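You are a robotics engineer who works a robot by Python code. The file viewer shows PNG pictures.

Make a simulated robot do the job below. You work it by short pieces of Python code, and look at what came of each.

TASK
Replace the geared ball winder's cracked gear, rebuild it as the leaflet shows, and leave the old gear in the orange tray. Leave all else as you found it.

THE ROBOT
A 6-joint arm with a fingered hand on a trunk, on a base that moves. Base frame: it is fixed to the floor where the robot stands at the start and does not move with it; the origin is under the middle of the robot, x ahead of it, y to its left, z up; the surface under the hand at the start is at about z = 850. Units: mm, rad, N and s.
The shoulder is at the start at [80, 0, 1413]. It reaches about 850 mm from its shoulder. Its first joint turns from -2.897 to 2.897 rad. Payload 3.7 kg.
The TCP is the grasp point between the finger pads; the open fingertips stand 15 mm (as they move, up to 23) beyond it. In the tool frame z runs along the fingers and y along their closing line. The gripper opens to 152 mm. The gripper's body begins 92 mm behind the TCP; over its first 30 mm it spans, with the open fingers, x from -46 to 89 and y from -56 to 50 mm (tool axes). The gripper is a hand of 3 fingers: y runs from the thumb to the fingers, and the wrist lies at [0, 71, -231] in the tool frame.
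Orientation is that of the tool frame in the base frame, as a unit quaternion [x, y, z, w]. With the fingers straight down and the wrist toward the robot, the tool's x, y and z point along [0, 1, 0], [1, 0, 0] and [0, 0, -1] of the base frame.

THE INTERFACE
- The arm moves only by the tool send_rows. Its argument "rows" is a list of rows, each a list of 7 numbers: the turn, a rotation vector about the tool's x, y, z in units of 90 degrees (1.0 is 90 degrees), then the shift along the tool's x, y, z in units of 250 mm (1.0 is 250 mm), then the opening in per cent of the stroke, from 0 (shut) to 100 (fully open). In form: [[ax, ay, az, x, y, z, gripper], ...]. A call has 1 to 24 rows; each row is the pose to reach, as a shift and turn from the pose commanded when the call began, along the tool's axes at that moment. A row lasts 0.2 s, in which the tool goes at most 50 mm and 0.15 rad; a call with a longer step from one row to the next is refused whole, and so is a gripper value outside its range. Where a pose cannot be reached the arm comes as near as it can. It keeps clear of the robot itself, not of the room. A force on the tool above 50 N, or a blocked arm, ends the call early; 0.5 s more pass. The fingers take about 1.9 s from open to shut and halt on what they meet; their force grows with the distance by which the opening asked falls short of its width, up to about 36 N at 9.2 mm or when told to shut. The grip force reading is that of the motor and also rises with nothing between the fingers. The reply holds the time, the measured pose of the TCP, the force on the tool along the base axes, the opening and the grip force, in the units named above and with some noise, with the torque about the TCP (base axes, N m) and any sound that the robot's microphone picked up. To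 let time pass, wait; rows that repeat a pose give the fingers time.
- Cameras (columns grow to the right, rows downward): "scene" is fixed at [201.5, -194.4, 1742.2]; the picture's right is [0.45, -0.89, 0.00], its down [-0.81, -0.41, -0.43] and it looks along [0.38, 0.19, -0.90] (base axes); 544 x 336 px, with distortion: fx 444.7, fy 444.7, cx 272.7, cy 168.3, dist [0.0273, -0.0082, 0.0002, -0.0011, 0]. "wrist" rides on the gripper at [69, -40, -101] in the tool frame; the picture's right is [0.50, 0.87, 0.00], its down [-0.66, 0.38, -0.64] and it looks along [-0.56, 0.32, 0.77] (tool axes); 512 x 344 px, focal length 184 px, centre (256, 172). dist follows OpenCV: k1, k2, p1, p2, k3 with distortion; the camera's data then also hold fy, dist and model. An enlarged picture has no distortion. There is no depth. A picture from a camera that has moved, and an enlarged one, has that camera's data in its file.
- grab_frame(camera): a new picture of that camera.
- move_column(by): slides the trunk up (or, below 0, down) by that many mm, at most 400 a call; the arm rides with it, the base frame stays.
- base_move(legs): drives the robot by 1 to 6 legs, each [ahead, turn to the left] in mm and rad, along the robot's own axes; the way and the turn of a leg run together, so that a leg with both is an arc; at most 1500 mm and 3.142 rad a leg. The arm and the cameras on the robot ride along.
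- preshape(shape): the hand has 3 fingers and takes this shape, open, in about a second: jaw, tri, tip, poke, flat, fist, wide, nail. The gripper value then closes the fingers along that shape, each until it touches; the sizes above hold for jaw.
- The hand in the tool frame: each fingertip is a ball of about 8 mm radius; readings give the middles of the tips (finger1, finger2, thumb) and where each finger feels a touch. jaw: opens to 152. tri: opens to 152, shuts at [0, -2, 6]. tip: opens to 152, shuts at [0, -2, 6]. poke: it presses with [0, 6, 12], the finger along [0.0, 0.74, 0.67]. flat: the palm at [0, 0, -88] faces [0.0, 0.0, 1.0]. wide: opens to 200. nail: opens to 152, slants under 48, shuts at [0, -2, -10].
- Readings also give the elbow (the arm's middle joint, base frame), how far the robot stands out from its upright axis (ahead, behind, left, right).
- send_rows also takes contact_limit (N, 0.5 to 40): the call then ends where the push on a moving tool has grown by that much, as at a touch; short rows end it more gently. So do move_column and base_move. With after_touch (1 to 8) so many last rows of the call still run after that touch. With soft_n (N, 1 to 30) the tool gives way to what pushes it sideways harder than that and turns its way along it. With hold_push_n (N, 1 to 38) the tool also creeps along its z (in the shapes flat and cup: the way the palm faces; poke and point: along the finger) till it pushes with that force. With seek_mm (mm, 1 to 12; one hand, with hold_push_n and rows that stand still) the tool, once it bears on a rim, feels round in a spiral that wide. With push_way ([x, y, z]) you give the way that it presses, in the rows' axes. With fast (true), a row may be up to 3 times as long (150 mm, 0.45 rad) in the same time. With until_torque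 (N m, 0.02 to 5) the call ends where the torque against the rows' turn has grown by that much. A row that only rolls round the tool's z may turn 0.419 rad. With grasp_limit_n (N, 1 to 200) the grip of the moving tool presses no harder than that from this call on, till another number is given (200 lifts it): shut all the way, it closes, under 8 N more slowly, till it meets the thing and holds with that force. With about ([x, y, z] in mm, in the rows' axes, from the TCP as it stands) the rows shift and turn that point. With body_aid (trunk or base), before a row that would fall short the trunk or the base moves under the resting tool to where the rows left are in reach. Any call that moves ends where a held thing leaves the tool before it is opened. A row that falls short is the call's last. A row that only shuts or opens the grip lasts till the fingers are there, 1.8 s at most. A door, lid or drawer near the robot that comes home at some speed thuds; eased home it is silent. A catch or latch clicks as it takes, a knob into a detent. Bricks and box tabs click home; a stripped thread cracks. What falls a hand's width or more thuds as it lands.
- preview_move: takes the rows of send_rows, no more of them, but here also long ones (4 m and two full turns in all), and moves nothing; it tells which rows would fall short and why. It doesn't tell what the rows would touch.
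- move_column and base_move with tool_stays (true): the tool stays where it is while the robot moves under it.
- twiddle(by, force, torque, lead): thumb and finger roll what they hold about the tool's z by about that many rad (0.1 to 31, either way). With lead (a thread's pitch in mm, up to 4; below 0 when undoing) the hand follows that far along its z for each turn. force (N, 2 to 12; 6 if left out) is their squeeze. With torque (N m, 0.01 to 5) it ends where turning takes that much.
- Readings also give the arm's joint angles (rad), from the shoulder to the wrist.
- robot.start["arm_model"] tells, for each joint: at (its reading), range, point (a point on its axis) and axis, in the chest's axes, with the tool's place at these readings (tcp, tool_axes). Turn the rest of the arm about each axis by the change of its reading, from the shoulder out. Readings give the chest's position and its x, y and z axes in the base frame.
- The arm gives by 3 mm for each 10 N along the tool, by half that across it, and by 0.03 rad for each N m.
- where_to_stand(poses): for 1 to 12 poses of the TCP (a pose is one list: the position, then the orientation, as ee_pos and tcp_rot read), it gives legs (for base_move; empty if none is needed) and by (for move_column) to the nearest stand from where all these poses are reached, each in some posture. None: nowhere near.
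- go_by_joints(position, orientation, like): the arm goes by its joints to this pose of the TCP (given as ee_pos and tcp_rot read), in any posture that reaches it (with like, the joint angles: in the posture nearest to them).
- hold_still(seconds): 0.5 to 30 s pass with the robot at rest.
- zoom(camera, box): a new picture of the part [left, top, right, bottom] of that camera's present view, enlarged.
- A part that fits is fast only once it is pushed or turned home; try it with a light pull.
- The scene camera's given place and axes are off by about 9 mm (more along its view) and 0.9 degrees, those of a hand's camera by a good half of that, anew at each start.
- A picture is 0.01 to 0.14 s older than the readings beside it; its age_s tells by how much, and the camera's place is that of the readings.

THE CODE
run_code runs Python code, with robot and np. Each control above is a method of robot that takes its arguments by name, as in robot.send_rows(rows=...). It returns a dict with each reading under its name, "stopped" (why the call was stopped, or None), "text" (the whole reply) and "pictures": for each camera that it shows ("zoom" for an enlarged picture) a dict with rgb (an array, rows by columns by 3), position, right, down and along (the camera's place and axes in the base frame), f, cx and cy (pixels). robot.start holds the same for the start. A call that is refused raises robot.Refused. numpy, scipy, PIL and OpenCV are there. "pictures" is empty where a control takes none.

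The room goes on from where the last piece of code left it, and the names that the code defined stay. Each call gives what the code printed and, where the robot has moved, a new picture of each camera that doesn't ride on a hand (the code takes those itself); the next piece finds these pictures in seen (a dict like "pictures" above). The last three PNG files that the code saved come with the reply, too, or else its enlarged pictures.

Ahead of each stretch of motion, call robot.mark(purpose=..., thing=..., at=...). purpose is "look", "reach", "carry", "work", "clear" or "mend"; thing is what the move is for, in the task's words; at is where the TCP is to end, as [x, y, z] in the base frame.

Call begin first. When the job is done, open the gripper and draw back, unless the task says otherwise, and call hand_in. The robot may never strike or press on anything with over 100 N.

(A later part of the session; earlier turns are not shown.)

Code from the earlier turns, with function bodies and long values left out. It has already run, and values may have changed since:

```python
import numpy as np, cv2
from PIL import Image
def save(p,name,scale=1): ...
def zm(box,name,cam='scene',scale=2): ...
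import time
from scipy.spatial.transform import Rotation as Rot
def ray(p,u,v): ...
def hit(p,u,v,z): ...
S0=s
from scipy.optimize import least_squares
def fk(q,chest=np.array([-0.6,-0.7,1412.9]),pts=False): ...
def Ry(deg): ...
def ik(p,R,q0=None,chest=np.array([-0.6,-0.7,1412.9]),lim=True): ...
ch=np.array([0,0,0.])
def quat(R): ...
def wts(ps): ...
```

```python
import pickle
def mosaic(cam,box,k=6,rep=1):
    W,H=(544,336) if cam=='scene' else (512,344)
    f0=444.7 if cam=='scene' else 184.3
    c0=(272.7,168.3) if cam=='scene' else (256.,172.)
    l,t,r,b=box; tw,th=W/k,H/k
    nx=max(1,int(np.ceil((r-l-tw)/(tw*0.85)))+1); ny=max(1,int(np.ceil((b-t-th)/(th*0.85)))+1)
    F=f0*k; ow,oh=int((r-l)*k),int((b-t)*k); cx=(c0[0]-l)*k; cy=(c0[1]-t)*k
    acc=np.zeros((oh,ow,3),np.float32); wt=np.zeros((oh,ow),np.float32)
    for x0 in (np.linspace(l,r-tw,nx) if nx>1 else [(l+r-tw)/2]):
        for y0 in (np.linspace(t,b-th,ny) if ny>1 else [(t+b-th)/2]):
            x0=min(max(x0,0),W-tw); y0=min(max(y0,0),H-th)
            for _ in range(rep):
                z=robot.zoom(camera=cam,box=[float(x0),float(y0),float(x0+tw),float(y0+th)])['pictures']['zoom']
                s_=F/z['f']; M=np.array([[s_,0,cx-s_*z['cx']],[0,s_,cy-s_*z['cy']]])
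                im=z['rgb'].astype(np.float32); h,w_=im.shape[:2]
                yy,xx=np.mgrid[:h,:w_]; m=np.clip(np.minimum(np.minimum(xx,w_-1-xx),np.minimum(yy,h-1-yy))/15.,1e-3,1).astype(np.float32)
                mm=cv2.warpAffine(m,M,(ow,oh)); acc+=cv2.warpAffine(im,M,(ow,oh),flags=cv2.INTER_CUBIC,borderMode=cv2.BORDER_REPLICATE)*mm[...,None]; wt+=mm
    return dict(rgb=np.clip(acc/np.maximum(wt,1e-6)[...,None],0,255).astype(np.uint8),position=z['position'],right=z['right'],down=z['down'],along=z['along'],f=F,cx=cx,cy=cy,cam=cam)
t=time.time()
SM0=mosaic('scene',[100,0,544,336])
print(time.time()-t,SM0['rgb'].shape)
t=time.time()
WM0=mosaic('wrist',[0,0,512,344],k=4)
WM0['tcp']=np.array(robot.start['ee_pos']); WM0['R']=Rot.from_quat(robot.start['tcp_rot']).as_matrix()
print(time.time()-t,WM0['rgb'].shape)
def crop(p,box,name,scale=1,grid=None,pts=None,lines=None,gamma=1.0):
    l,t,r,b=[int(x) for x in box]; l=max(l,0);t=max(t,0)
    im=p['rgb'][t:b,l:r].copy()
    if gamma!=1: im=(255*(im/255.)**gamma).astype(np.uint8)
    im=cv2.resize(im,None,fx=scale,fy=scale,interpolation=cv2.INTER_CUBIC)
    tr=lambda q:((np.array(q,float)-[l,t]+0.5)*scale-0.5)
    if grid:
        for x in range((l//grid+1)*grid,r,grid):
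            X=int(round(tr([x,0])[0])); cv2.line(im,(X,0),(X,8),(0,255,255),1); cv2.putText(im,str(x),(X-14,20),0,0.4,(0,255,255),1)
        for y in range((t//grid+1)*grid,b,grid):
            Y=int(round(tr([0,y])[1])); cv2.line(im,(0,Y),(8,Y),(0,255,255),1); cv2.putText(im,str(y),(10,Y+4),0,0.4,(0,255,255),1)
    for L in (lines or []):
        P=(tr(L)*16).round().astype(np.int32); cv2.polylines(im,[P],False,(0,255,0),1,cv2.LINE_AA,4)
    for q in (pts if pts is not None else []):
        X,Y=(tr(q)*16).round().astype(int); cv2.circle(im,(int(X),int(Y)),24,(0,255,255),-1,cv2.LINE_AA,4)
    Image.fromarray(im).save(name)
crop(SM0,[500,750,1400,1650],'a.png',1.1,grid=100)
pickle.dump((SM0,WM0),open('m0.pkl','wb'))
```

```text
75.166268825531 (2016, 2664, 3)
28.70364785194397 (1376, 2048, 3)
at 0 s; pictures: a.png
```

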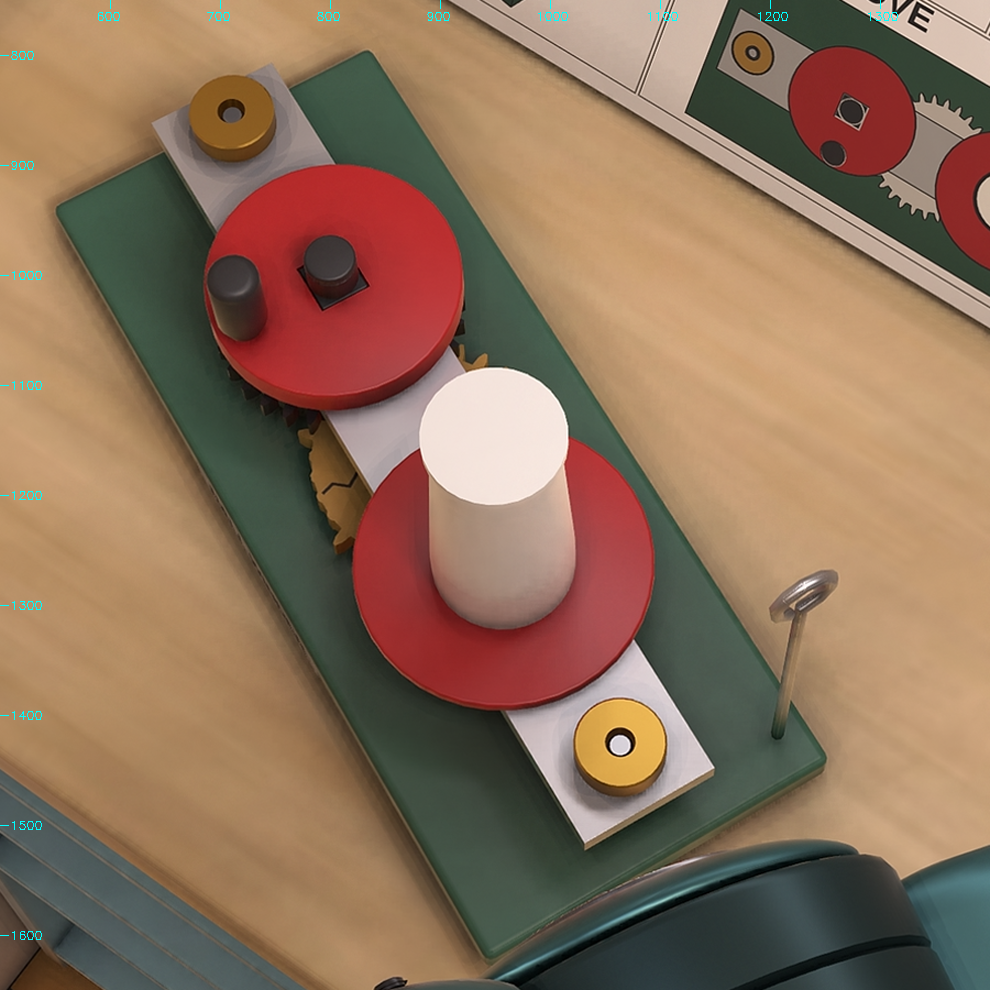

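```python
def proj(p,X):
    X=np.atleast_2d(X)-p['position']; z=X@p['along']
    return np.c_[p['cx']+p['f']*(X@p['right'])/z,p['cy']+p['f']*(X@p['down'])/z]
U=lambda u,v:((u+.5)/1.1-.5+500,(v+.5)/1.1-.5+750)
zb=860
C=[hit(SM0,*U(*q),zb) for q in [(55,206),(371,49),(828,762),(487,956)]]
print(np.array(C),[np.linalg.norm(C[i]-C[(i+1)%4]) for i in range(4)])
c0=np.mean(C,0); ax=(C[0]+C[1]-C[2]-C[3]); ax/=np.linalg.norm(ax); nn=np.array([-ax[1],ax[0],0]); print(c0,np.degrees(np.arctan2(ax[1],ax[0])))
def onplane(u,v):
    o,d=ray(SM0,*U(u,v)); t=(c0-o)@nn/(d@nn); X=o+t*d; return X,(X-c0)@ax,t
for n,q,r in [('nutA',(231,111),42),('nutB',(620,741),45),('brA',(213.5,93.5),0),('brB',(649.5,806),0),('crank',(333,279),129),('cap',(329,260),25),('spool',(504,566),151),('conetop',(494,436),74)]:
    X,s_,t=onplane(*q); print(n,X,round(s_,1),'r',round(r/1.1/SM0['f']*((X-SM0['position'])@SM0['along']),1))
B=[hit(SM0,*U(*q),897) for q in [(153,124),(274,63),(714,769),(585,843)]]
print(np.array(B),[np.linalg.norm(B[i]-B[(i+1)%4]) for i in range(4)])
def vert(base,q):
    o,d=ray(SM0,*U(*q)); t=((base-o)[:2]@d[:2])/(d[:2]@d[:2]); return o+t*d
print('bridge bottom',vert(B[3],(587,851)))
rb=hit(SM0,*U(777,737),zb); print('rod',rb,vert(rb,(804,596)))
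hb=hit(SM0,*U(240,318),907); print('handle',hb,vert(hb,(233,280)))
```

```text
[[ 517.55  169.37  860.  ]
 [ 619.25  103.98  860.  ]
 [ 461.61 -144.06  860.  ]
 [ 360.85  -78.3   860.  ]] [np.float64(120.90841617483464), np.float64(293.89782023588856), np.float64(120.3242563541543), np.float64(293.0778501239963)]
[489.82  12.75 860.  ] 57.6203812546035
nutA [556.1  117.27 907.09] 123.8 r 13.6
nutB [424.44 -90.35 911.83] -122.1 r 13.1
brA [564.31 130.22 894.97] 139.1 r 0.0
brB [ 415.2  -104.92  895.38] -139.3 r 0.0
crank [519.1   58.92 905.49] 54.7 r 40.7
cap [519.35  59.32 918.43] 55.1 r 7.8
spool [461.24 -32.32 897.54] -53.4 r 46.0
conetop [ 461.21  -32.37 1001.53] -53.4 r 20.2
[[ 544.58  141.33  897.  ]
 [ 582.49  117.44  897.  ]
 [ 433.45 -117.07  897.  ]
 [ 396.35  -93.23  897.  ]] [np.float64(44.81191852700605), np.float64(277.8623507040781), np.float64(44.10370333503506), np.float64(277.47652463979466)]
bridge bottom [396.61 -93.75 887.76]
rod [ 461.64 -126.61  860.  ] [ 461.56 -126.32  991.47]
handle [493.46  77.8  907.  ] [494.02  77.19 934.25]
at 0 s; pictures: none, as the robot has not moved
```

```python
from scipy.spatial.transform import Slerp
class St: pass
st=St(); st.p=np.array(robot.start['ee_pos'],float); st.R=Rot.from_quat(robot.start['tcp_rot']).as_matrix(); st.g=152.; st.r=robot.start; st.log=[]
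def yaw_of(R): return np.degrees(np.arctan2(R[1,1],R[0,1]))
def tilt_of(R): return np.degrees(np.arccos(-R[2,2]))
def to_rows(poses):
    rows=[]
    for p,R,g in poses:
        rv=Rot.from_matrix(st.R.T@R).as_rotvec()/(np.pi/2); d=st.R.T@(np.array(p)-st.p)/250
        rows.append([float(x) for x in (*rv,*d,np.clip(g/1.52,0,100))])
    return rows
def mkpath(wps,v=36,w=0.12,blend=25,ease=True,nmin=1):
    # wps: (pos, yaw or R, opening mm or None); corners rounded, eased ends
    P=[st.p]; Rs=[st.R]; G=[st.g]
    for p,y,g in wps:
        P.append(np.array(p,float)); Rs.append(Rs[-1] if y is None else (Ry(y) if np.isscalar(y) else y)); G.append(G[-1] if g is None else g)
    P=np.array(P); RR=Rot.from_matrix(np.array(Rs))
    seg=[max(np.linalg.norm(P[i+1]-P[i])/v,(RR[i].inv()*RR[i+1]).magnitude()/w,1e-3) for i in range(len(P)-1)]
    S=np.r_[0,np.cumsum(seg)]; sl=Slerp(S,RR); L=S[-1]
    n=max(nmin,int(np.ceil(L+(1.5 if ease else 0))))
    if ease and n>2:
        sp=np.minimum(1,np.minimum(np.arange(n)+0.8,n-np.arange(n)-0.4)/2.0); ss=np.cumsum(sp)/sp.sum()*L
    else: ss=np.arange(1,n+1)/n*L
    out=[]
    for s_ in ss:
        s_=min(s_,L); h=min(blend/v,s_,L-s_); q=np.clip(s_+np.linspace(-h,h,9),0,L)
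        p=np.array([np.interp(q,S,P[:,k]).mean() for k in range(3)])
        out.append((p,sl(q).mean().as_matrix(),float(np.interp(s_,S,G))))
    return out
def show(r):
    R=Rot.from_quat(r['tcp_rot']).as_matrix()
    print('t',r['time'],'pos',r['ee_pos'],'yaw %.1f tilt %.1f'%(yaw_of(R),tilt_of(R)),'F',r['wrist_force'],'T',r['ft_torque'],'w',r['grip_width'],'gf',r['gripper_force'],'tips',r['fingertips'],'q',r['joint angles'],'chz',r['chest position'][2],'stopped',r['stopped'])
    known={'time','ee_pos','tcp_rot','wrist_force','ft_torque','grip_width','gripper_force','shape','fingertips','joint angles','elbow','trunk travel left (down, up)','robot x, y, heading','stands out','chest position','chest axes'}
    for l in r['text'].split('\n'):
        if l.split(':')[0] not in known and l.strip(): print('   |',l)
def sync(r=None):
    r=r or st.r; st.p=np.array(r['ee_pos'],float); st.R=Rot.from_quat(r['tcp_rot']).as_matrix()
def send(poses,quiet=False,**kw):
    for i in range(0,len(poses),24):
        ch=poses[i:i+24]
        r=robot.send_rows(rows=to_rows(ch),**kw); st.r=r; st.log.append(r)
        st.p,st.R,st.g=np.array(ch[-1][0],float),ch[-1][1],ch[-1][2]
        if r['stopped'] or 'hold_push_n' in kw or 'soft_n' in kw: sync(r)
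        if not quiet or r['stopped']: show(r)
        if r['stopped']: break
    return r
def check(poses,verbose=False):
    q=np.array(st.r['joint angles']); ch=np.array(st.r['chest position']); worst=0; Q=[]
    for p,R,g in poses:
        q,e=ik(p,R,q,ch); worst=max(worst,e); Q.append(q)
        if verbose: print(p,'%.0f'%yaw_of(R),q,'%.1f'%e)
    Q=np.array(Q); print('rows',len(poses),'ik err %.1f'%worst,'q5min %.2f q6min %.2f q3min %.2f'%(Q[:,5].min(),Q[:,6].min(),Q[:,3].min()))
    print(robot.preview_move(rows=to_rows(poses[:24]))['text'])
pa=mkpath([([428,-325,950],40,130),([430,-300,1020],85,100),([438,-235,1050],108,76)])
check(pa,True)
```

```text
[ 427.91 -334.15  924.59] 3 [ 0.67  0.84  0.    0.65 -0.48 -2.01 -0.8 ] 1.3
[ 427.92 -332.7   928.62] 9 [ 0.66  0.8   0.    0.73 -0.54 -2.01 -0.92] 2.4
[ 427.94 -331.09  933.1 ] 15 [ 0.64  0.76  0.    0.85 -0.59 -2.01 -1.06] 1.8
[ 427.95 -329.48  937.58] 22 [ 0.63  0.71  0.    0.96 -0.64 -2.   -1.19] 0.0
[ 427.97 -327.86  942.06] 28 [ 0.62  0.68  0.    1.04 -0.68 -1.97 -1.31] 0.0
[ 427.99 -326.25  946.53] 35 [ 0.61  0.64  0.    1.12 -0.71 -1.94 -1.43] 0.0
[ 428.1  -323.96  952.93] 41 [ 0.6   0.61  0.    1.2  -0.72 -1.91 -1.55] 0.0
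[ 428.36 -320.51  962.56] 48 [ 0.59  0.59  0.    1.29 -0.74 -1.89 -1.67] 0.0
[ 428.65 -316.86  972.8 ] 55 [ 0.59  0.56  0.    1.38 -0.74 -1.87 -1.79] 0.0
[ 428.94 -313.2   983.05] 61 [ 0.58  0.54  0.    1.46 -0.73 -1.84 -1.91] 0.0
[ 429.24 -309.54  993.29] 68 [ 0.57  0.52  0.    1.53 -0.71 -1.82 -2.02] 0.0
[ 429.53 -305.88 1003.53] 74 [ 0.57  0.5   0.    1.6  -0.68 -1.8  -2.14] 0.0
[ 429.85 -302.03 1013.76] 81 [ 0.57  0.49  0.    1.67 -0.65 -1.78 -2.25] 0.0
[ 431.01 -291.89 1023.28] 88 [ 0.56  0.47  0.    1.74 -0.61 -1.78 -2.35] 0.0
[ 433.19 -274.08 1031.96] 94 [ 0.53  0.45  0.    1.82 -0.57 -1.79 -2.44] 0.0
[ 435.48 -255.47 1040.55] 101 [ 0.5   0.43  0.    1.89 -0.54 -1.8  -2.52] 0.0
[ 437.31 -240.58 1047.42] 106 [ 0.47  0.42  0.    1.95 -0.51 -1.81 -2.59] 0.0
[ 438. -235. 1050.] 108 [ 0.46  0.42  0.    1.96 -0.49 -1.82 -2.61] 0.0
rows 18 ik err 2.4 q5min -2.01 q6min -2.61 q3min 0.65
every row is in reach
fingertips at the last pose, as now bent (base frame): [[356.0, -218.0, 1044.0], [495.0, -173.0, 1044.0], [464.0, -315.0, 1044.0]]
at 0 s; pictures: scene
```

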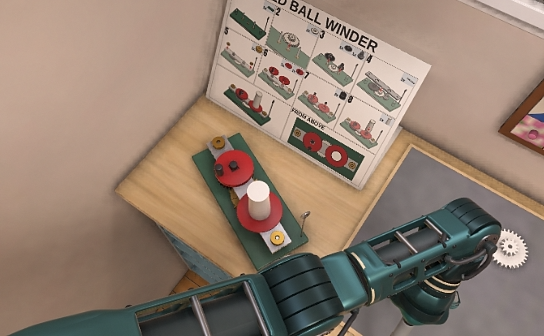

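```python
robot.mark(purpose='reach',thing='the cone of the ball winder',at=[461,-32,990])
r=robot.preshape(shape='tip'); st.r=r; show(r)
pa=mkpath([([428,-329,934],35,135),([430,-300,1020],85,110),([438,-225,1050],112,90)])
r=send(pa)
def wpic(k=1,box=None,rep=1):
    if k==1: p=robot.grab_frame(camera='wrist')['pictures']['wrist']
    else: p=mosaic('wrist',box or [0,0,512,344],k=k,rep=rep)
    p['cam']='wrist'; p['tcp']=np.array(st.r['ee_pos']); p['R']=Rot.from_quat(st.r['tcp_rot']).as_matrix(); p['tips']=np.array(st.r['fingertips']); p['cmd']=(st.p.copy(),st.R.copy())
    return p
WM1=wpic(4)
crop(WM1,[0,0,2048,1376],'a.png',0.7,grid=200)
print(st.p,WM1['position'],fk(np.array(r['joint angles']),np.array(r['chest position']))[0])
```

```text
code14:6: RuntimeWarning: invalid value encountered in arccos
  def tilt_of(R): return np.degrees(np.arccos(-R[2,2]))
t 0.9 pos [427.9, -334.8, 922.9] yaw 0.0 tilt nan F [0.2, 0.1, -0.3] T [0.02, -0.01, 0.0] w 151.9 gf 0.0 tips [[73.9, 42.7, 5.7], [-72.7, 42.5, 6.8], [-0.2, -84.2, 6.1]] q [0.674, 0.848, 0.0, 0.625, -0.459, -2.011, -0.757] chz 1412.9 stopped None
t 5.0 pos [438.9, -226.1, 1049.9] yaw 112.1 tilt 0.2 F [0.8, -0.1, 0.2] T [0.01, 0.0, -0.03] w 88.6 gf 0.0 tips [[46.1, 26.4, 5.3], [-45.2, 26.8, 6.6], [0.0, -53.1, 5.8]] q [0.45, 0.4, 0.0, 1.99, -0.459, -1.81, -2.653] chz 1412.9 stopped None
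   | joints allow a turn about the tool's z of: [0.524, -0.349]
[ 438. -225. 1050.] [ 390.4 -288.6 1148.7] [ 438.23 -226.35 1048.86]
at 5 s; pictures: scene, a.png
```

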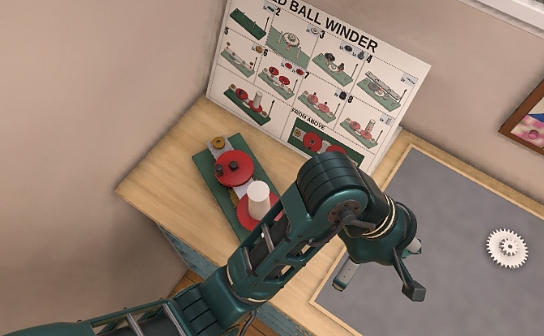

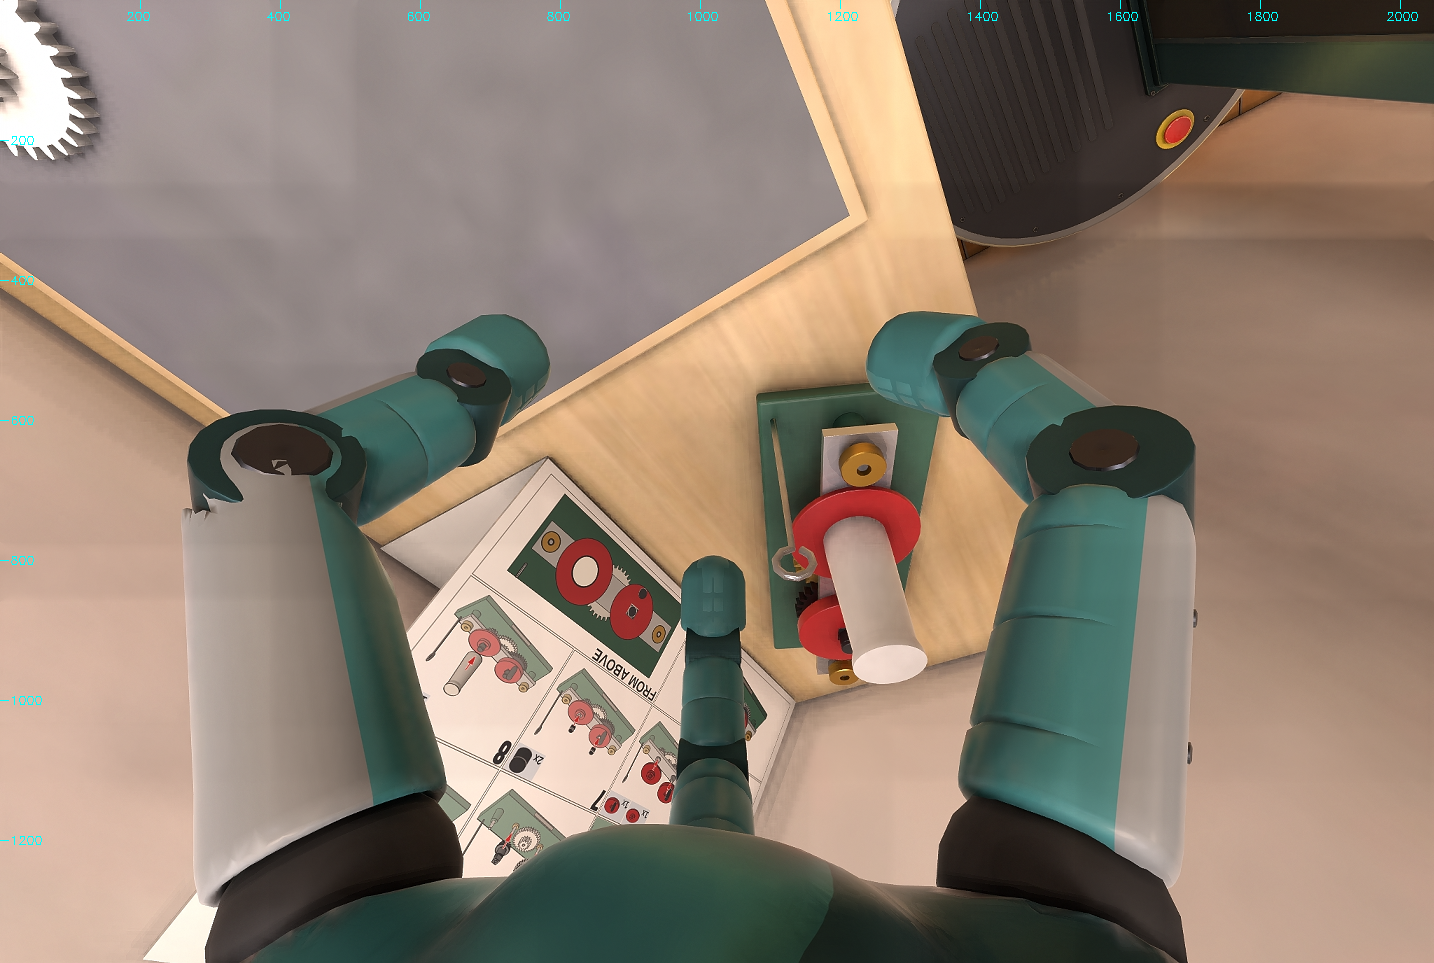

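```python
def tilt_of(R): return np.degrees(np.arccos(np.clip(-R[2,2],-1,1)))
def camR(p): return np.array([p['right'],p['down'],p['along']]).T
for p in (WM0,WM1):
    print(p['R'].T@(p['position']-p['tcp'])); 
    with np.printoptions(precision=4): print((p['R'].T@camR(p)).T)
SM1=mosaic('scene',[290,130,544,336])
WM1b=wpic(6,[260,120,360,260])
crop(SM1,[0,0,1524,1236],'a.png',0.8,grid=100)
crop(WM1b,[0,0,600,840],'b.png',1.5,grid=50)
crop(WM1,[520,620,1200,1300],'c.png',1.6,grid=50)
print(st.r['text'])
```

```text
[ 69.  -38.6 -99.8]
[[ 0.5001  0.8659  0.0007]
 [-0.6634  0.3836 -0.6425]
 [-0.5566  0.3209  0.7663]]
[ 68.64 -39.37 -98.78]
[[ 0.4995  0.8664  0.001 ]
 [-0.6628  0.3829 -0.6435]
 [-0.5579  0.3207  0.7655]]
time: 5.0
ee_pos: [438.9, -226.1, 1049.9]
tcp_rot: [-0.192, 0.981, 0.001, -0.001]
wrist_force: [0.8, -0.1, 0.2]
ft_torque: [0.01, 0.0, -0.03]
grip_width: 88.6
gripper_force: 0.0
shape: tip
fingertips: [[46.1, 26.4, 5.3], [-45.2, 26.8, 6.6], [0.0, -53.1, 5.8]]
joint angles: [0.45, 0.4, 0.0, 1.99, -0.459, -1.81, -2.653]
elbow: [233.1, -72.9, 1109.2]
joints allow a turn about the tool's z of: [0.524, -0.349]
trunk travel left (down, up): [-773.0, 67.0]
robot x, y, heading: [-2.5, 0.1, 0.001]
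stands out: [497.0, 268.0, 304.0, 316.0]
chest position: [-0.6, -0.7, 1412.9]
chest axes: [[1.0, 0.0, 0.0], [0.0, 1.0, 0.0002], [0.0, -0.0002, 1.0]]
at 5 s; pictures: a.png, b.png, c.png
```

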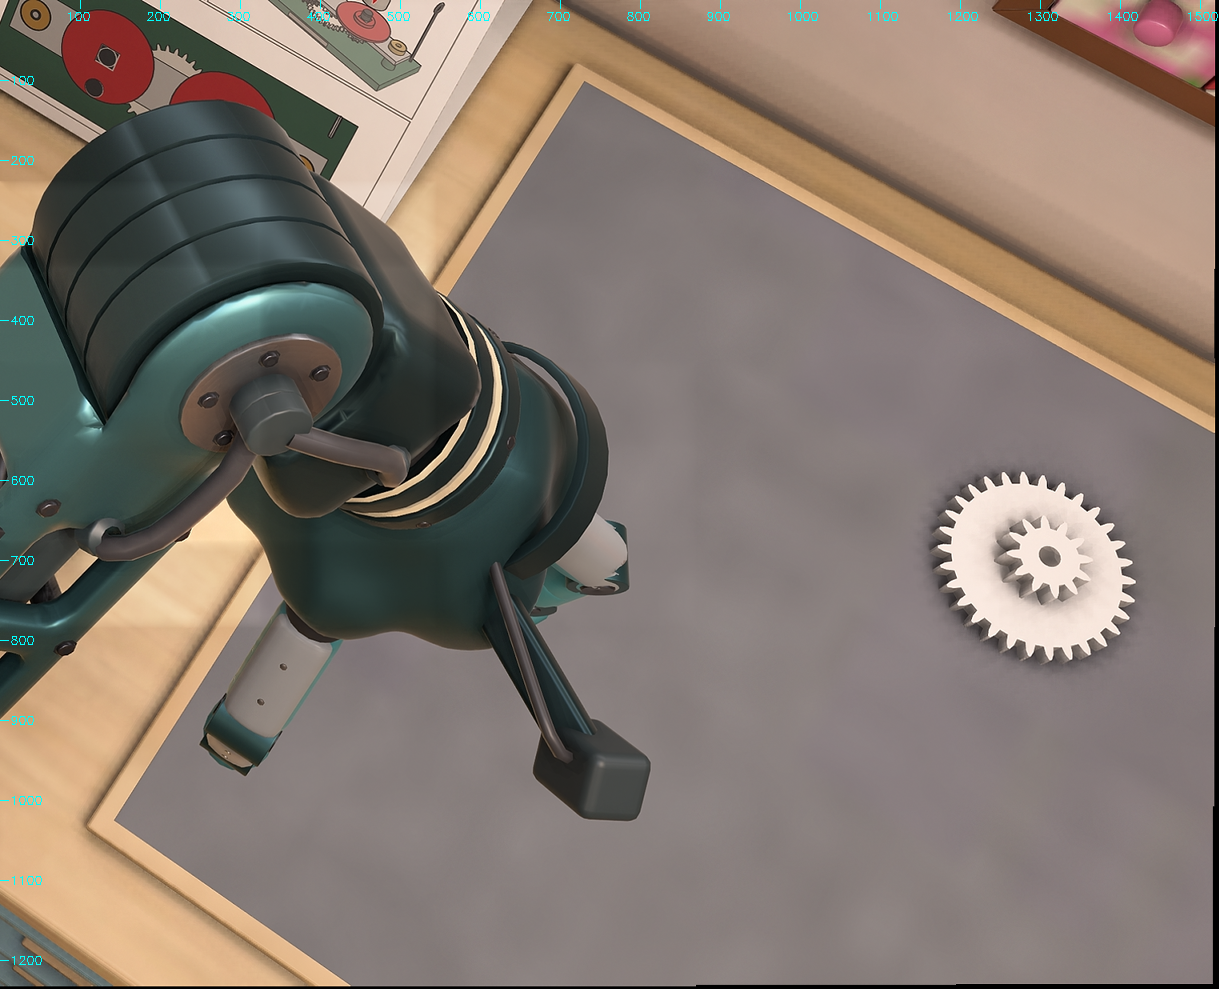

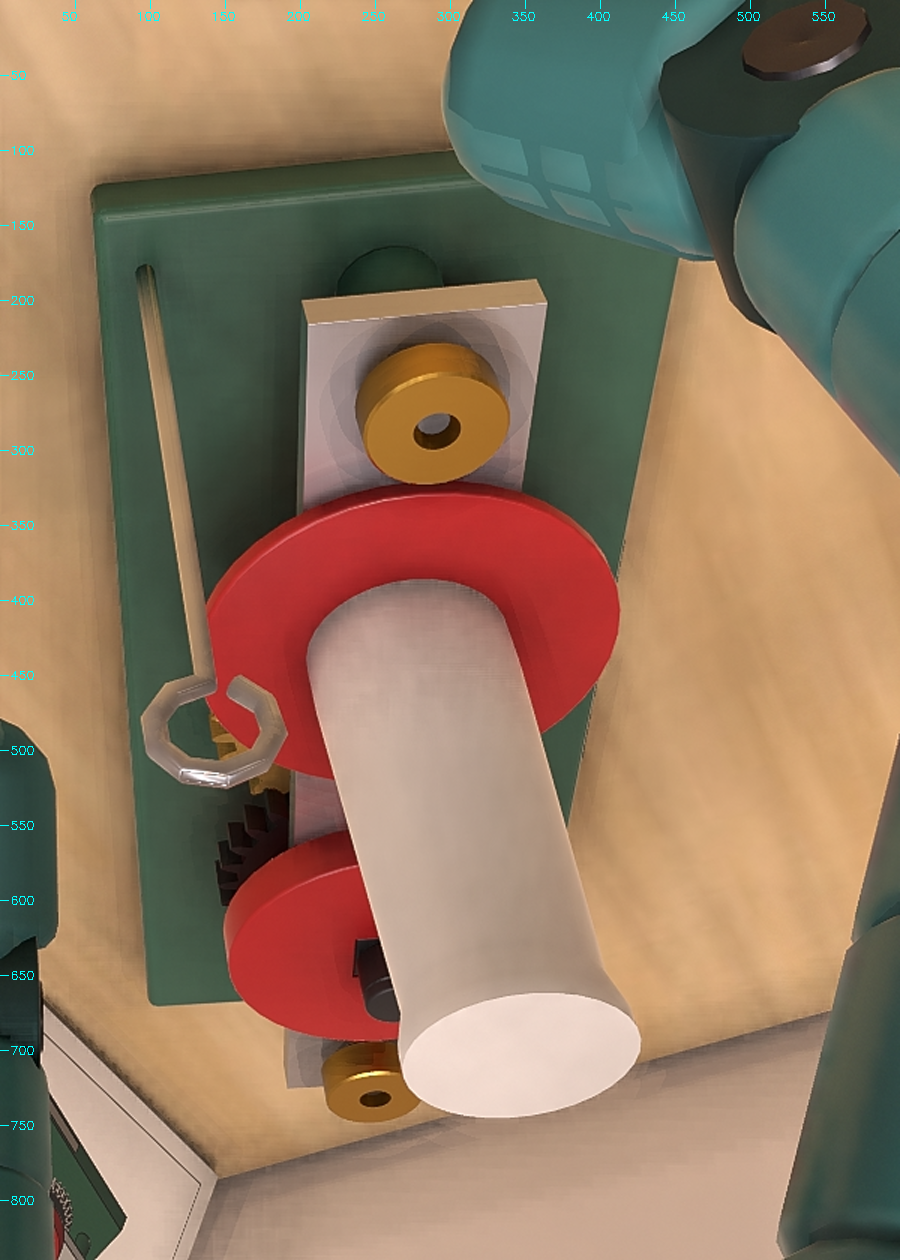

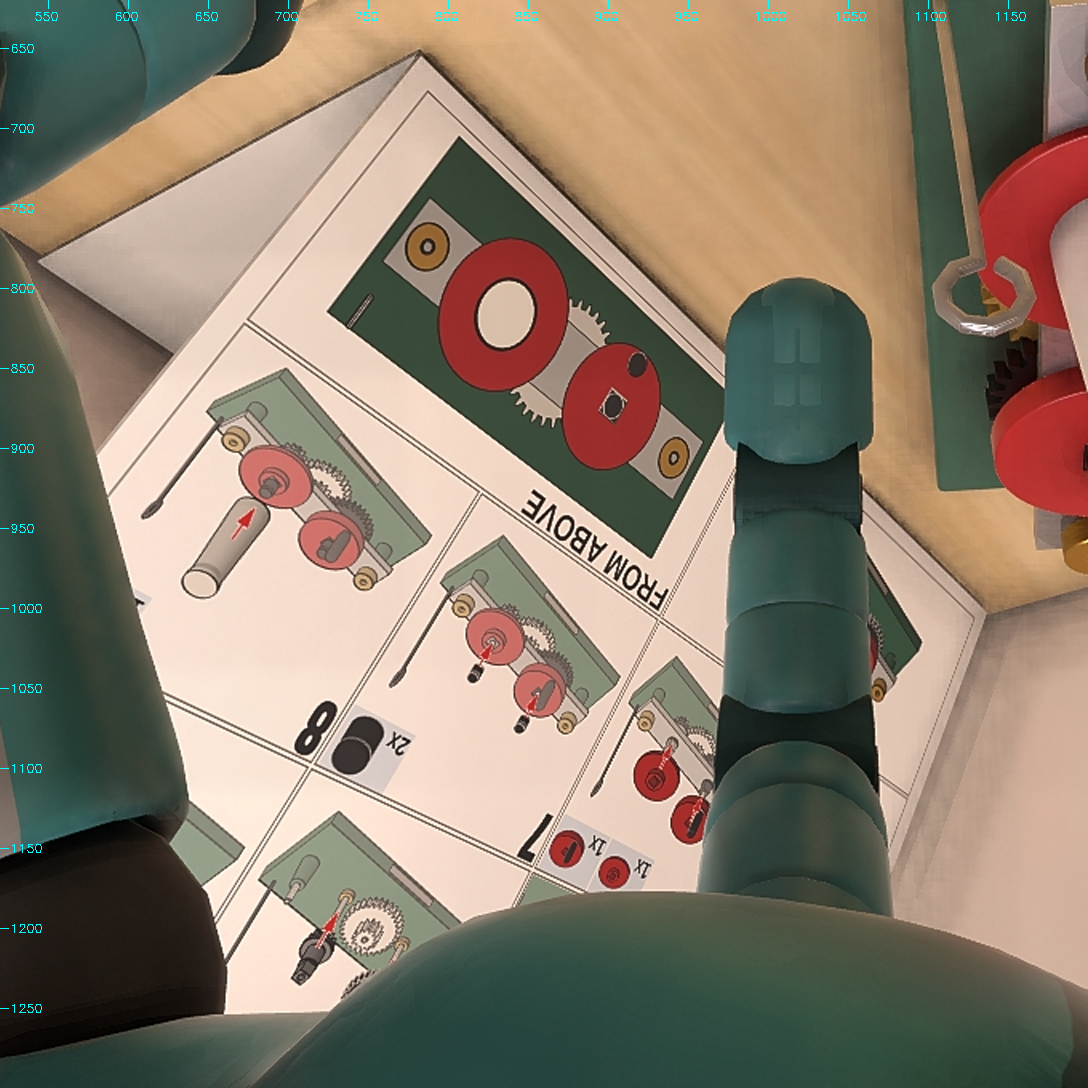

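```python
def cv_(u,v,off=(0,0),s=1): return np.array([(u+.5)/s-.5+off[0],(v+.5)/s-.5+off[1]])
crop(SM0,[950,400,1900,1200],'a.png',1.3,grid=100)
crop(WM0,[1100,850,1500,1250],'b.png',2.5,grid=50)
crop(WM0,[0,0,2048,1376],'c.png',0.7,grid=200)
```

```text
at 5 s; pictures: a.png, b.png, c.png
```

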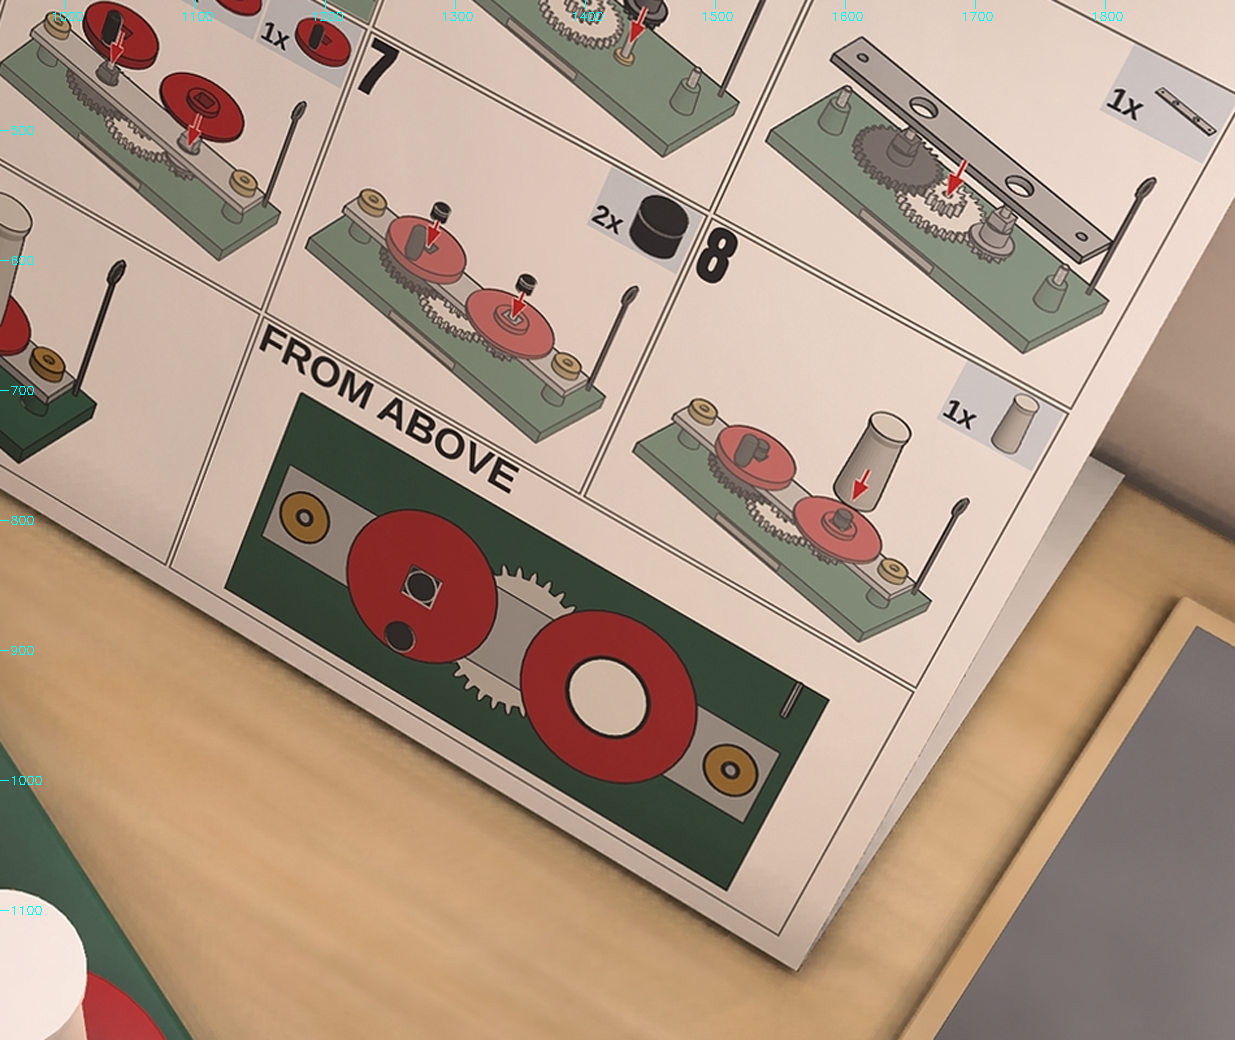

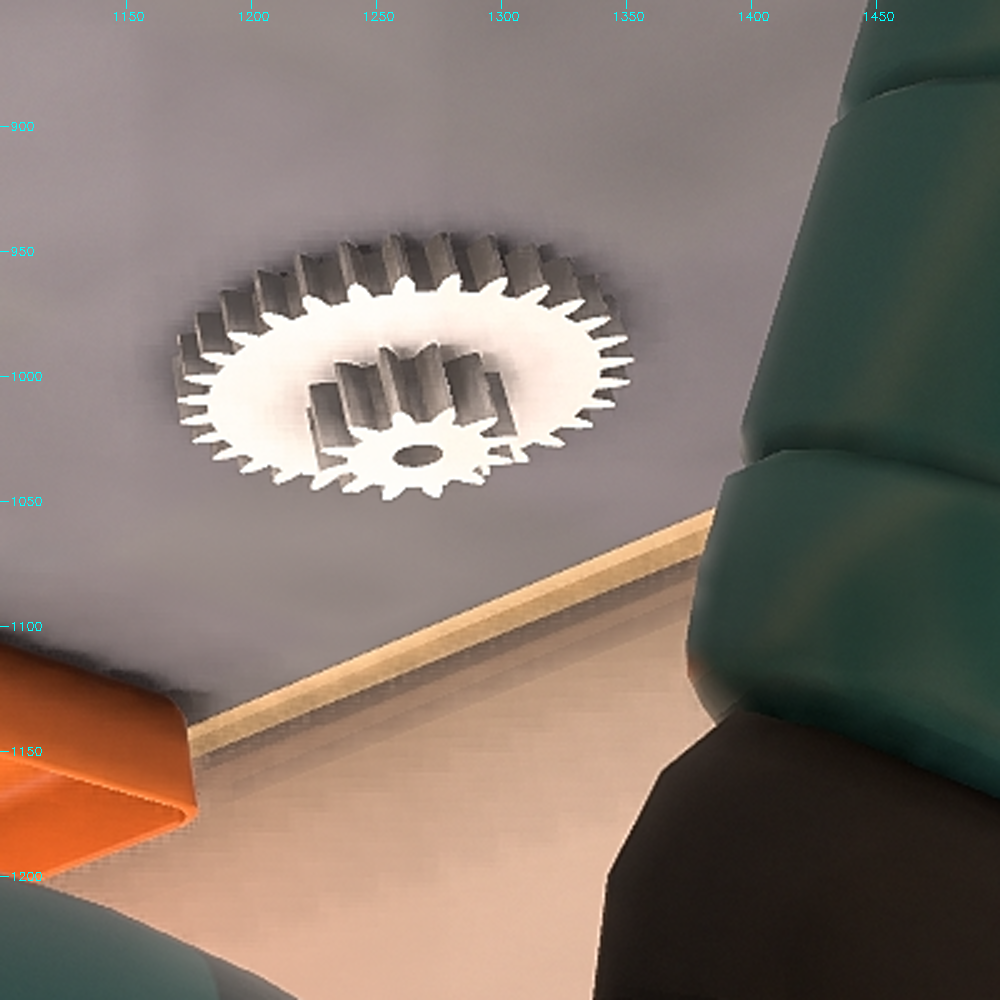

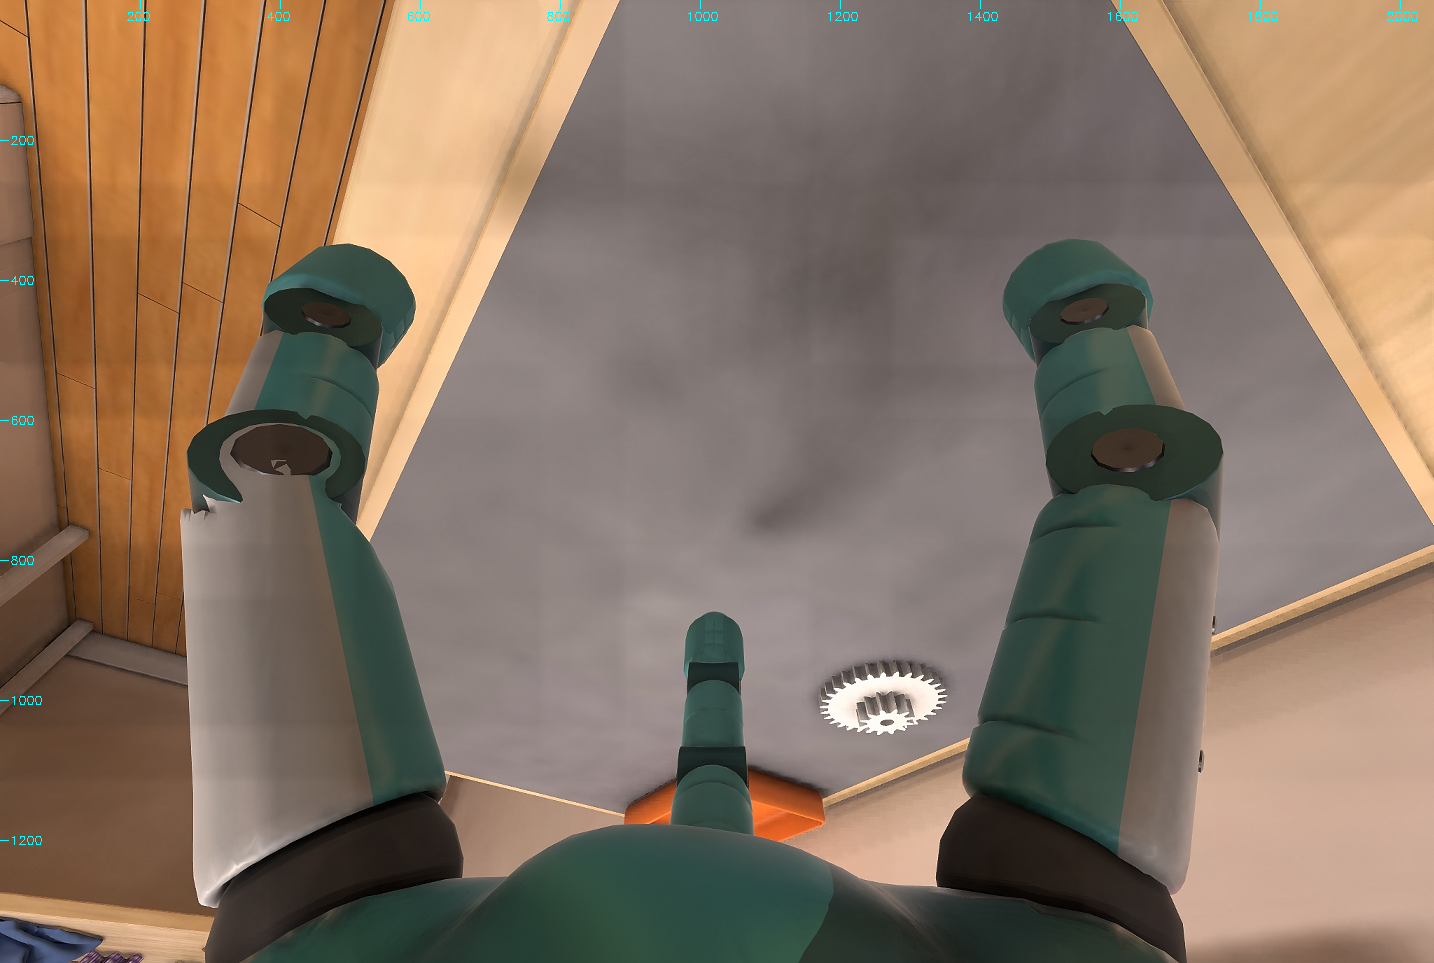

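```python
from scipy.ndimage import map_coordinates, gaussian_filter
CAL={'scene':np.zeros(6),'wrist':np.zeros(6)}
def cor(p,c=None,d=None):
    c=CAL[p['cam']] if c is None else c
    Rc=camR(p); u,_,vt=np.linalg.svd(Rc); Rc=u@vt
    pos=p['position']+Rc@c[:3]; Rn=Rc@Rot.from_rotvec(np.radians(c[3:])).as_matrix()
    if d is not None: pos=pos+d[:3]; Rn=Rot.from_rotvec(np.radians(d[3:])).as_matrix()@Rn
    q=dict(p); q.update(position=pos,right=Rn[:,0],down=Rn[:,1],along=Rn[:,2]); return q
def hits(p,uv,z):
    uv=np.atleast_2d(uv); d=((uv[:,0]-p['cx'])/p['f'])[:,None]*p['right']+((uv[:,1]-p['cy'])/p['f'])[:,None]*p['down']+p['along']
    return p['position']+d*((z-p['position'][2])/d[:,2])[:,None]
def cpts(c,a): return np.c_[c[0]+c[3]*np.cos(a),c[1]+c[3]*np.sin(a),np.full(len(a),c[2])]
def edges(p,P,N,w=6,thr=4,sig=1.0):
    if '_sm' not in p: p['_sm']=cv2.GaussianBlur(p['rgb'].astype(np.float32),(0,0),sig)
    im=p['_sm']; t=np.arange(-w,w+.01,.25); out=[]
    for q,n in zip(P,N):
        xy=q+t[:,None]*n
        if xy.min()<2 or xy[:,0].max()>im.shape[1]-3 or xy[:,1].max()>im.shape[0]-3: continue
        v=np.stack([map_coordinates(im[...,k],[xy[:,1],xy[:,0]],order=1) for k in range(3)],1)
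        g=np.linalg.norm(v[6:]-v[:-6],axis=1)/1.5; i=g.argmax()
        if g[i]<thr or i==0 or i==len(g)-1: continue
        lo,hi=max(0,i-5),min(len(g),i+6); ww=np.clip(g[lo:hi]-0.6*g[i],0,None)
        out.append(q+n*((t[3:-3][lo:hi]*ww).sum()/ww.sum()))
    return np.array(out).reshape(-1,2)
def line_edges(p,a,b,n=15,**k):
    a,b=np.array(a,float),np.array(b,float); d=(b-a)/np.linalg.norm(b-a)
    return edges(p,a+np.linspace(0,1,n)[:,None]*(b-a),[np.array([-d[1],d[0]])]*n,**k)
def ell_edges(p,uv,n=40,rng=(0,360),**k):
    e=cv2.fitEllipse(np.array(uv,np.float32)); (x,y),(A,B),th=e; th=np.radians(th); a=np.radians(np.linspace(*rng,n,endpoint=False))
    Rm=np.array([[np.cos(th),-np.sin(th)],[np.sin(th),np.cos(th)]])
    P=np.c_[A/2*np.cos(a),B/2*np.sin(a)]@Rm.T+[x,y]; N=np.c_[B*np.cos(a),A*np.sin(a)]@Rm.T
    return edges(p,P,N/np.linalg.norm(N,axis=1)[:,None],**k)
def circ_edges(p,c,n=40,rng=(0,360),**k):
    q=cor(p); a=np.radians(np.linspace(*rng,n,endpoint=False)); P=proj(q,cpts(c,a)); T=proj(q,cpts(c,a+1e-3))-P
    N=np.c_[T[:,1],-T[:,0]]; return edges(p,P,N/np.linalg.norm(N,axis=1)[:,None],**k)
def res_circ(q,c,uv):
    X=hits(q,uv,c[2]); a=np.arctan2(X[:,1]-c[1],X[:,0]-c[0]); P=proj(q,cpts(c,a)); T=proj(q,cpts(c,a+1e-3))-P
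    N=np.c_[T[:,1],-T[:,0]]; N/=np.linalg.norm(N,axis=1)[:,None]; return ((uv-P)*N).sum(1)
def res_line(q,A,B,uv):
    n=np.cross(A-q['position'],B-q['position']); nc=np.array([n@q['right'],n@q['down'],n@q['along']])
    return ((uv[:,0]-q['cx'])*nc[0]+(uv[:,1]-q['cy'])*nc[1]+q['f']*nc[2])/np.hypot(nc[0],nc[1])
LM={}; OBS=[]; PRI=[]; POSE={}
def BA(sp=0.3,sr=0.03,verbose=True,fixcal=False):
    names=list(LM); sizes=[len(LM[n]) for n in names]; off=np.r_[0,np.cumsum(sizes)]
    keys=sorted({o[0]['key'] for o in OBS if o[0]['cam']=='wrist'})
    x0=np.r_[CAL['scene'],CAL['wrist'],np.concatenate([POSE.get(k,np.zeros(6)) for k in keys]),np.concatenate([LM[n] for n in names])]; b=12+6*len(keys)
    def un(x): return {'scene':x[:6],'wrist':x[6:12]},{k:x[12+6*i:18+6*i] for i,k in enumerate(keys)},{n:x[b+off[i]:b+off[i+1]] for i,n in enumerate(names)}
    def f(x,parts=False):
        cal,ps,L=un(x); cache={}; R=[]
        for p,ty,nm,uv,sg in OBS:
            if id(p) not in cache: cache[id(p)]=cor(p,cal[p['cam']],ps.get(p.get('key')))
            q=cache[id(p)]
            if ty=='pt': r=(proj(q,L[nm][:3])[0]-uv)
            elif ty=='circ': r=res_circ(q,L[nm],uv)
            else: r=res_line(q,L[nm[0]][:3],L[nm[1]][:3],uv)
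            R.append(r/sg)
        if parts: return R
        R+= [cal['scene']/[6,6,9,.6,.6,.6],cal['wrist']/[3,3,5,.35,.35,.35]]+[ps[k]/([sp]*3+[sr]*3) for k in keys]+[np.atleast_1d(g(L)) for g in PRI]
        return np.concatenate(R)
    r=least_squares(f,x0,loss='soft_l1',f_scale=1.5,x_scale='jac',max_nfev=40)
    cal,ps,L=un(r.x); CAL.update(cal); POSE.update(ps); LM.update(L)
    sd=np.sqrt(np.diag(np.linalg.pinv(r.jac.T@r.jac))); c2,_,L2=un(sd)
    print('cost %.1f n %d'%(r.cost,len(r.fun))); print('scene',cal['scene'],c2['scene']); print('wrist',cal['wrist'],c2['wrist'])
    if verbose:
        for k in keys: print(k,ps[k])
        for n in names:
            if not n.startswith('_'): print(n,L[n],L2[n])
        for o,e in zip(OBS,f(r.x,True)):
            if np.sqrt((e**2).mean())>2: print('  big',o[0].get('key'),o[2],np.sqrt((e**2).mean())*o[4])
WM0['cam']='wrist'; WM0['key']='w0'; WM1['key']=WM1b['key']='w1'
def tri(obs):
    A=np.zeros((3,3)); b=np.zeros(3)
    for p,uv in obs:
        o,d=ray(cor(p),*uv); M=np.eye(3)-np.outer(d,d); A+=M; b+=M@o
    return np.linalg.solve(A,b)
def addpt(n,obs,sg=1.0):
    if n not in LM: LM[n]=tri(obs)
    for p,uv in obs: OBS.append((p,'pt',n,np.array(uv,float),sg))
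# leaflet
a_=np.array([cv_(*q,(950,400),1.3) for q in [(727,890),(828,699),(301,393),(730,770),(305,517),(583,496),(261,312),(709,214)]],np.float32)
b_=np.array([cv_(*q,(520,620),1.6) for q in [(459,136),(327,312),(653,558),(428,246),(674,458),(480,492),(661,617),(311,767)]],np.float32)
H,_=cv2.findHomography(a_,b_)
g1=cv2.cvtColor(WM1['rgb'],cv2.COLOR_RGB2GRAY); g0=cv2.warpPerspective(cv2.cvtColor(SM0['rgb'],cv2.COLOR_RGB2GRAY),H,g1.shape[::-1])
mask=np.zeros_like(g1); cv2.fillPoly(mask,[np.array([[790,690],[950,850],[945,1150],[700,1200],[640,1000],[640,880]])],255)
cs=cv2.goodFeaturesToTrack(g1,30,0.05,40,mask=mask)[:,0]
n=0
for c in cs:
    x,y=c.astype(int); t_=g1[y-14:y+15,x-14:x+15]; m=cv2.matchTemplate(g0[y-20:y+21,x-20:x+21],t_,cv2.TM_CCOEFF_NORMED); j,i=np.unravel_index(m.argmax(),m.shape)
    if m.max()<0.85 or min(i,j)==0 or max(i,j)==12: continue
    dx=.5*(m[j,i-1]-m[j,i+1])/(m[j,i-1]-2*m[j,i]+m[j,i+1]); dy=.5*(m[j-1,i]-m[j+1,i])/(m[j-1,i]-2*m[j,i]+m[j+1,i])
    s_=cv2.perspectiveTransform(np.array([[[x+i-6+dx,y+j-6+dy]]],float),np.linalg.inv(H))[0,0]
    addpt(f'_l{n}',[(SM0,s_),(WM1,(x,y))],0.7); n+=1
print(n)
V=lambda u,v:cv_(u,v,s=1.5)
addpt('brBr',[(SM0,U(714,769)),(WM1b,V(307,324))]); addpt('brBl',[(SM0,U(585,843)),(WM1b,V(547,303))]); addpt('brAr',[(SM0,U(274,63)),(WM1b,V(287,1088))])
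addpt('brBl_bot',[(SM0,U(587,851)),(WM1b,V(536,280))],1.5)
addpt('rodbase',[(SM0,U(777,736)),(WM1b,V(146,272))],2); addpt('eye',[(SM0,U(804,596)),(WM1b,V(214,732))],2)
addpt('nutB',[(SM0,U(620,741)),(WM1b,V(437,431))]); addpt('nutA',[(SM0,U(231,111)),(WM1b,V(375,1098))])
addpt('leafR',[(SM0,cv_(797,970,(950,400),1.3)),(WM1,cv_(419,51,(520,620),1.6))],1.5)
addpt('gear',[(SM1,cv_(1049,556,s=.8)),(WM0,cv_(418,456,(1100,850),2.5))])
LM['cone']=np.array([461,-32,1000,20.])
OBS.append((SM0,'circ','cone',ell_edges(SM0,[U(*q) for q in [(420,436),(494,367),(569,434),(494,504),(441,388),(547,484)]]),1.5))
OBS.append((WM1b,'circ','cone',ell_edges(WM1b,[V(*q) for q in [(404,1070),(520,995),(640,1042),(505,1117),(590,996),(440,1106)]]),1.5))
LM['mFL']=np.array([370,-200,850.]); LM['mBL']=np.array([775,-250,850.]); LM['mFR']=np.array([310,-750,850.]); LM['mBR']=np.array([715,-800,850.])
PRI[:]=[lambda L:np.array([L['mFL'][2]-L['mBL'][2],L['mFL'][2]-L['mFR'][2],L['mFL'][2]-L['mBR'][2]])/0.1,lambda L:np.array([L['mFR'][1]+750,L['mBR'][1]+800]),lambda L:np.array([L['brBr'][2]-L['brBl'][2],L['brBr'][2]-L['brAr'][2]])/0.1]
s8=lambda *q:cv_(*q,s=.8); s7=lambda *q:cv_(*q,s=.7)
for p,nm,a,b in [(SM1,('mFL','mBL'),s8(575,95),s8(455,283)),(SM1,('mFL','mBL'),s8(120,812),s8(225,648)),(SM1,('mBL','mBR'),s8(600,90),s8(1190,418)),(SM1,('mFL','mFR'),s8(125,829),s8(340,979)),
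   (WM0,('mFL','mFR'),s7(615,8),s7(378,525)),(WM0,('mFL','mBL'),s7(1118,10),s7(1425,510)),(WM0,('mBL','mBR'),s7(1420,551),s7(1230,633)),(WM0,('mBL','mBR'),s7(960,742),s7(835,797)),
   (WM1,('mFL','mFR'),s7(768,10),s7(845,203)),(WM1,('mFL','mBL'),s7(835,224),s7(550,392)),(WM1,('mBL','mBR'),s7(10,259),s7(215,406))]:
    e=line_edges(p,a,b,w=5); print(len(e),end=' '); OBS.append((p,'line',nm,e,1.2))
BA()
```

```text
30
15 15 15 15 15 15 11 9 15 15 15 cost 62.1 n 426
scene [ 1.74 -1.76 30.    0.21 -0.04 -0.47] [3.52 3.06 6.05 0.11 0.2  0.31]
wrist [ 0.58 -1.76 -2.64  0.01 -0.23  0.12] [2.24 2.62 3.2  0.07 0.22 0.26]
w0 [-0.85 -0.17  0.44 -0.04 -0.01 -0.04]
w1 [-3.3  -0.94 -0.38 -0.02  0.03  0.04]
brBr [ 443.47 -113.55  897.64] [2.2  1.99 4.83]
brBl [406.86 -90.63 897.63] [2.23 2.08 4.83]
brAr [585.83 115.33 897.65] [3.25 3.75 4.83]
brBl_bot [406.74 -91.34 890.91] [2.25 2.11 4.92]
rodbase [ 470.02 -122.63  865.96] [2.32 2.06 5.22]
eye [ 470.92 -121.88  987.08] [2.25 2.14 4.53]
nutB [434.2  -87.44 910.92] [2.25 2.14 4.78]
nutA [558.66 113.4  911.15] [3.17 3.74 4.87]
leafR [ 621.25 -189.16  850.6 ] [3.07 2.12 5.38]
gear [ 636.02 -487.83  875.35] [3.23 2.81 4.61]
cone [469.47 -30.52 997.87  19.75] [2.42 2.66 4.46 0.17]
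mFL [ 371.4  -197.27  856.36] [2.06 1.48 4.78]
mBL [ 768.03 -248.09  856.39] [3.8  2.62 4.78]
mFR [ 301.23 -750.    856.36] [3.47 1.   4.78]
mBR [ 697.97 -800.    856.34] [5.29 1.   4.78]
  big w0 ('mBL', 'mBR') 3.8770804438712885
at 5 s; pictures: none, as the robot has not moved
```

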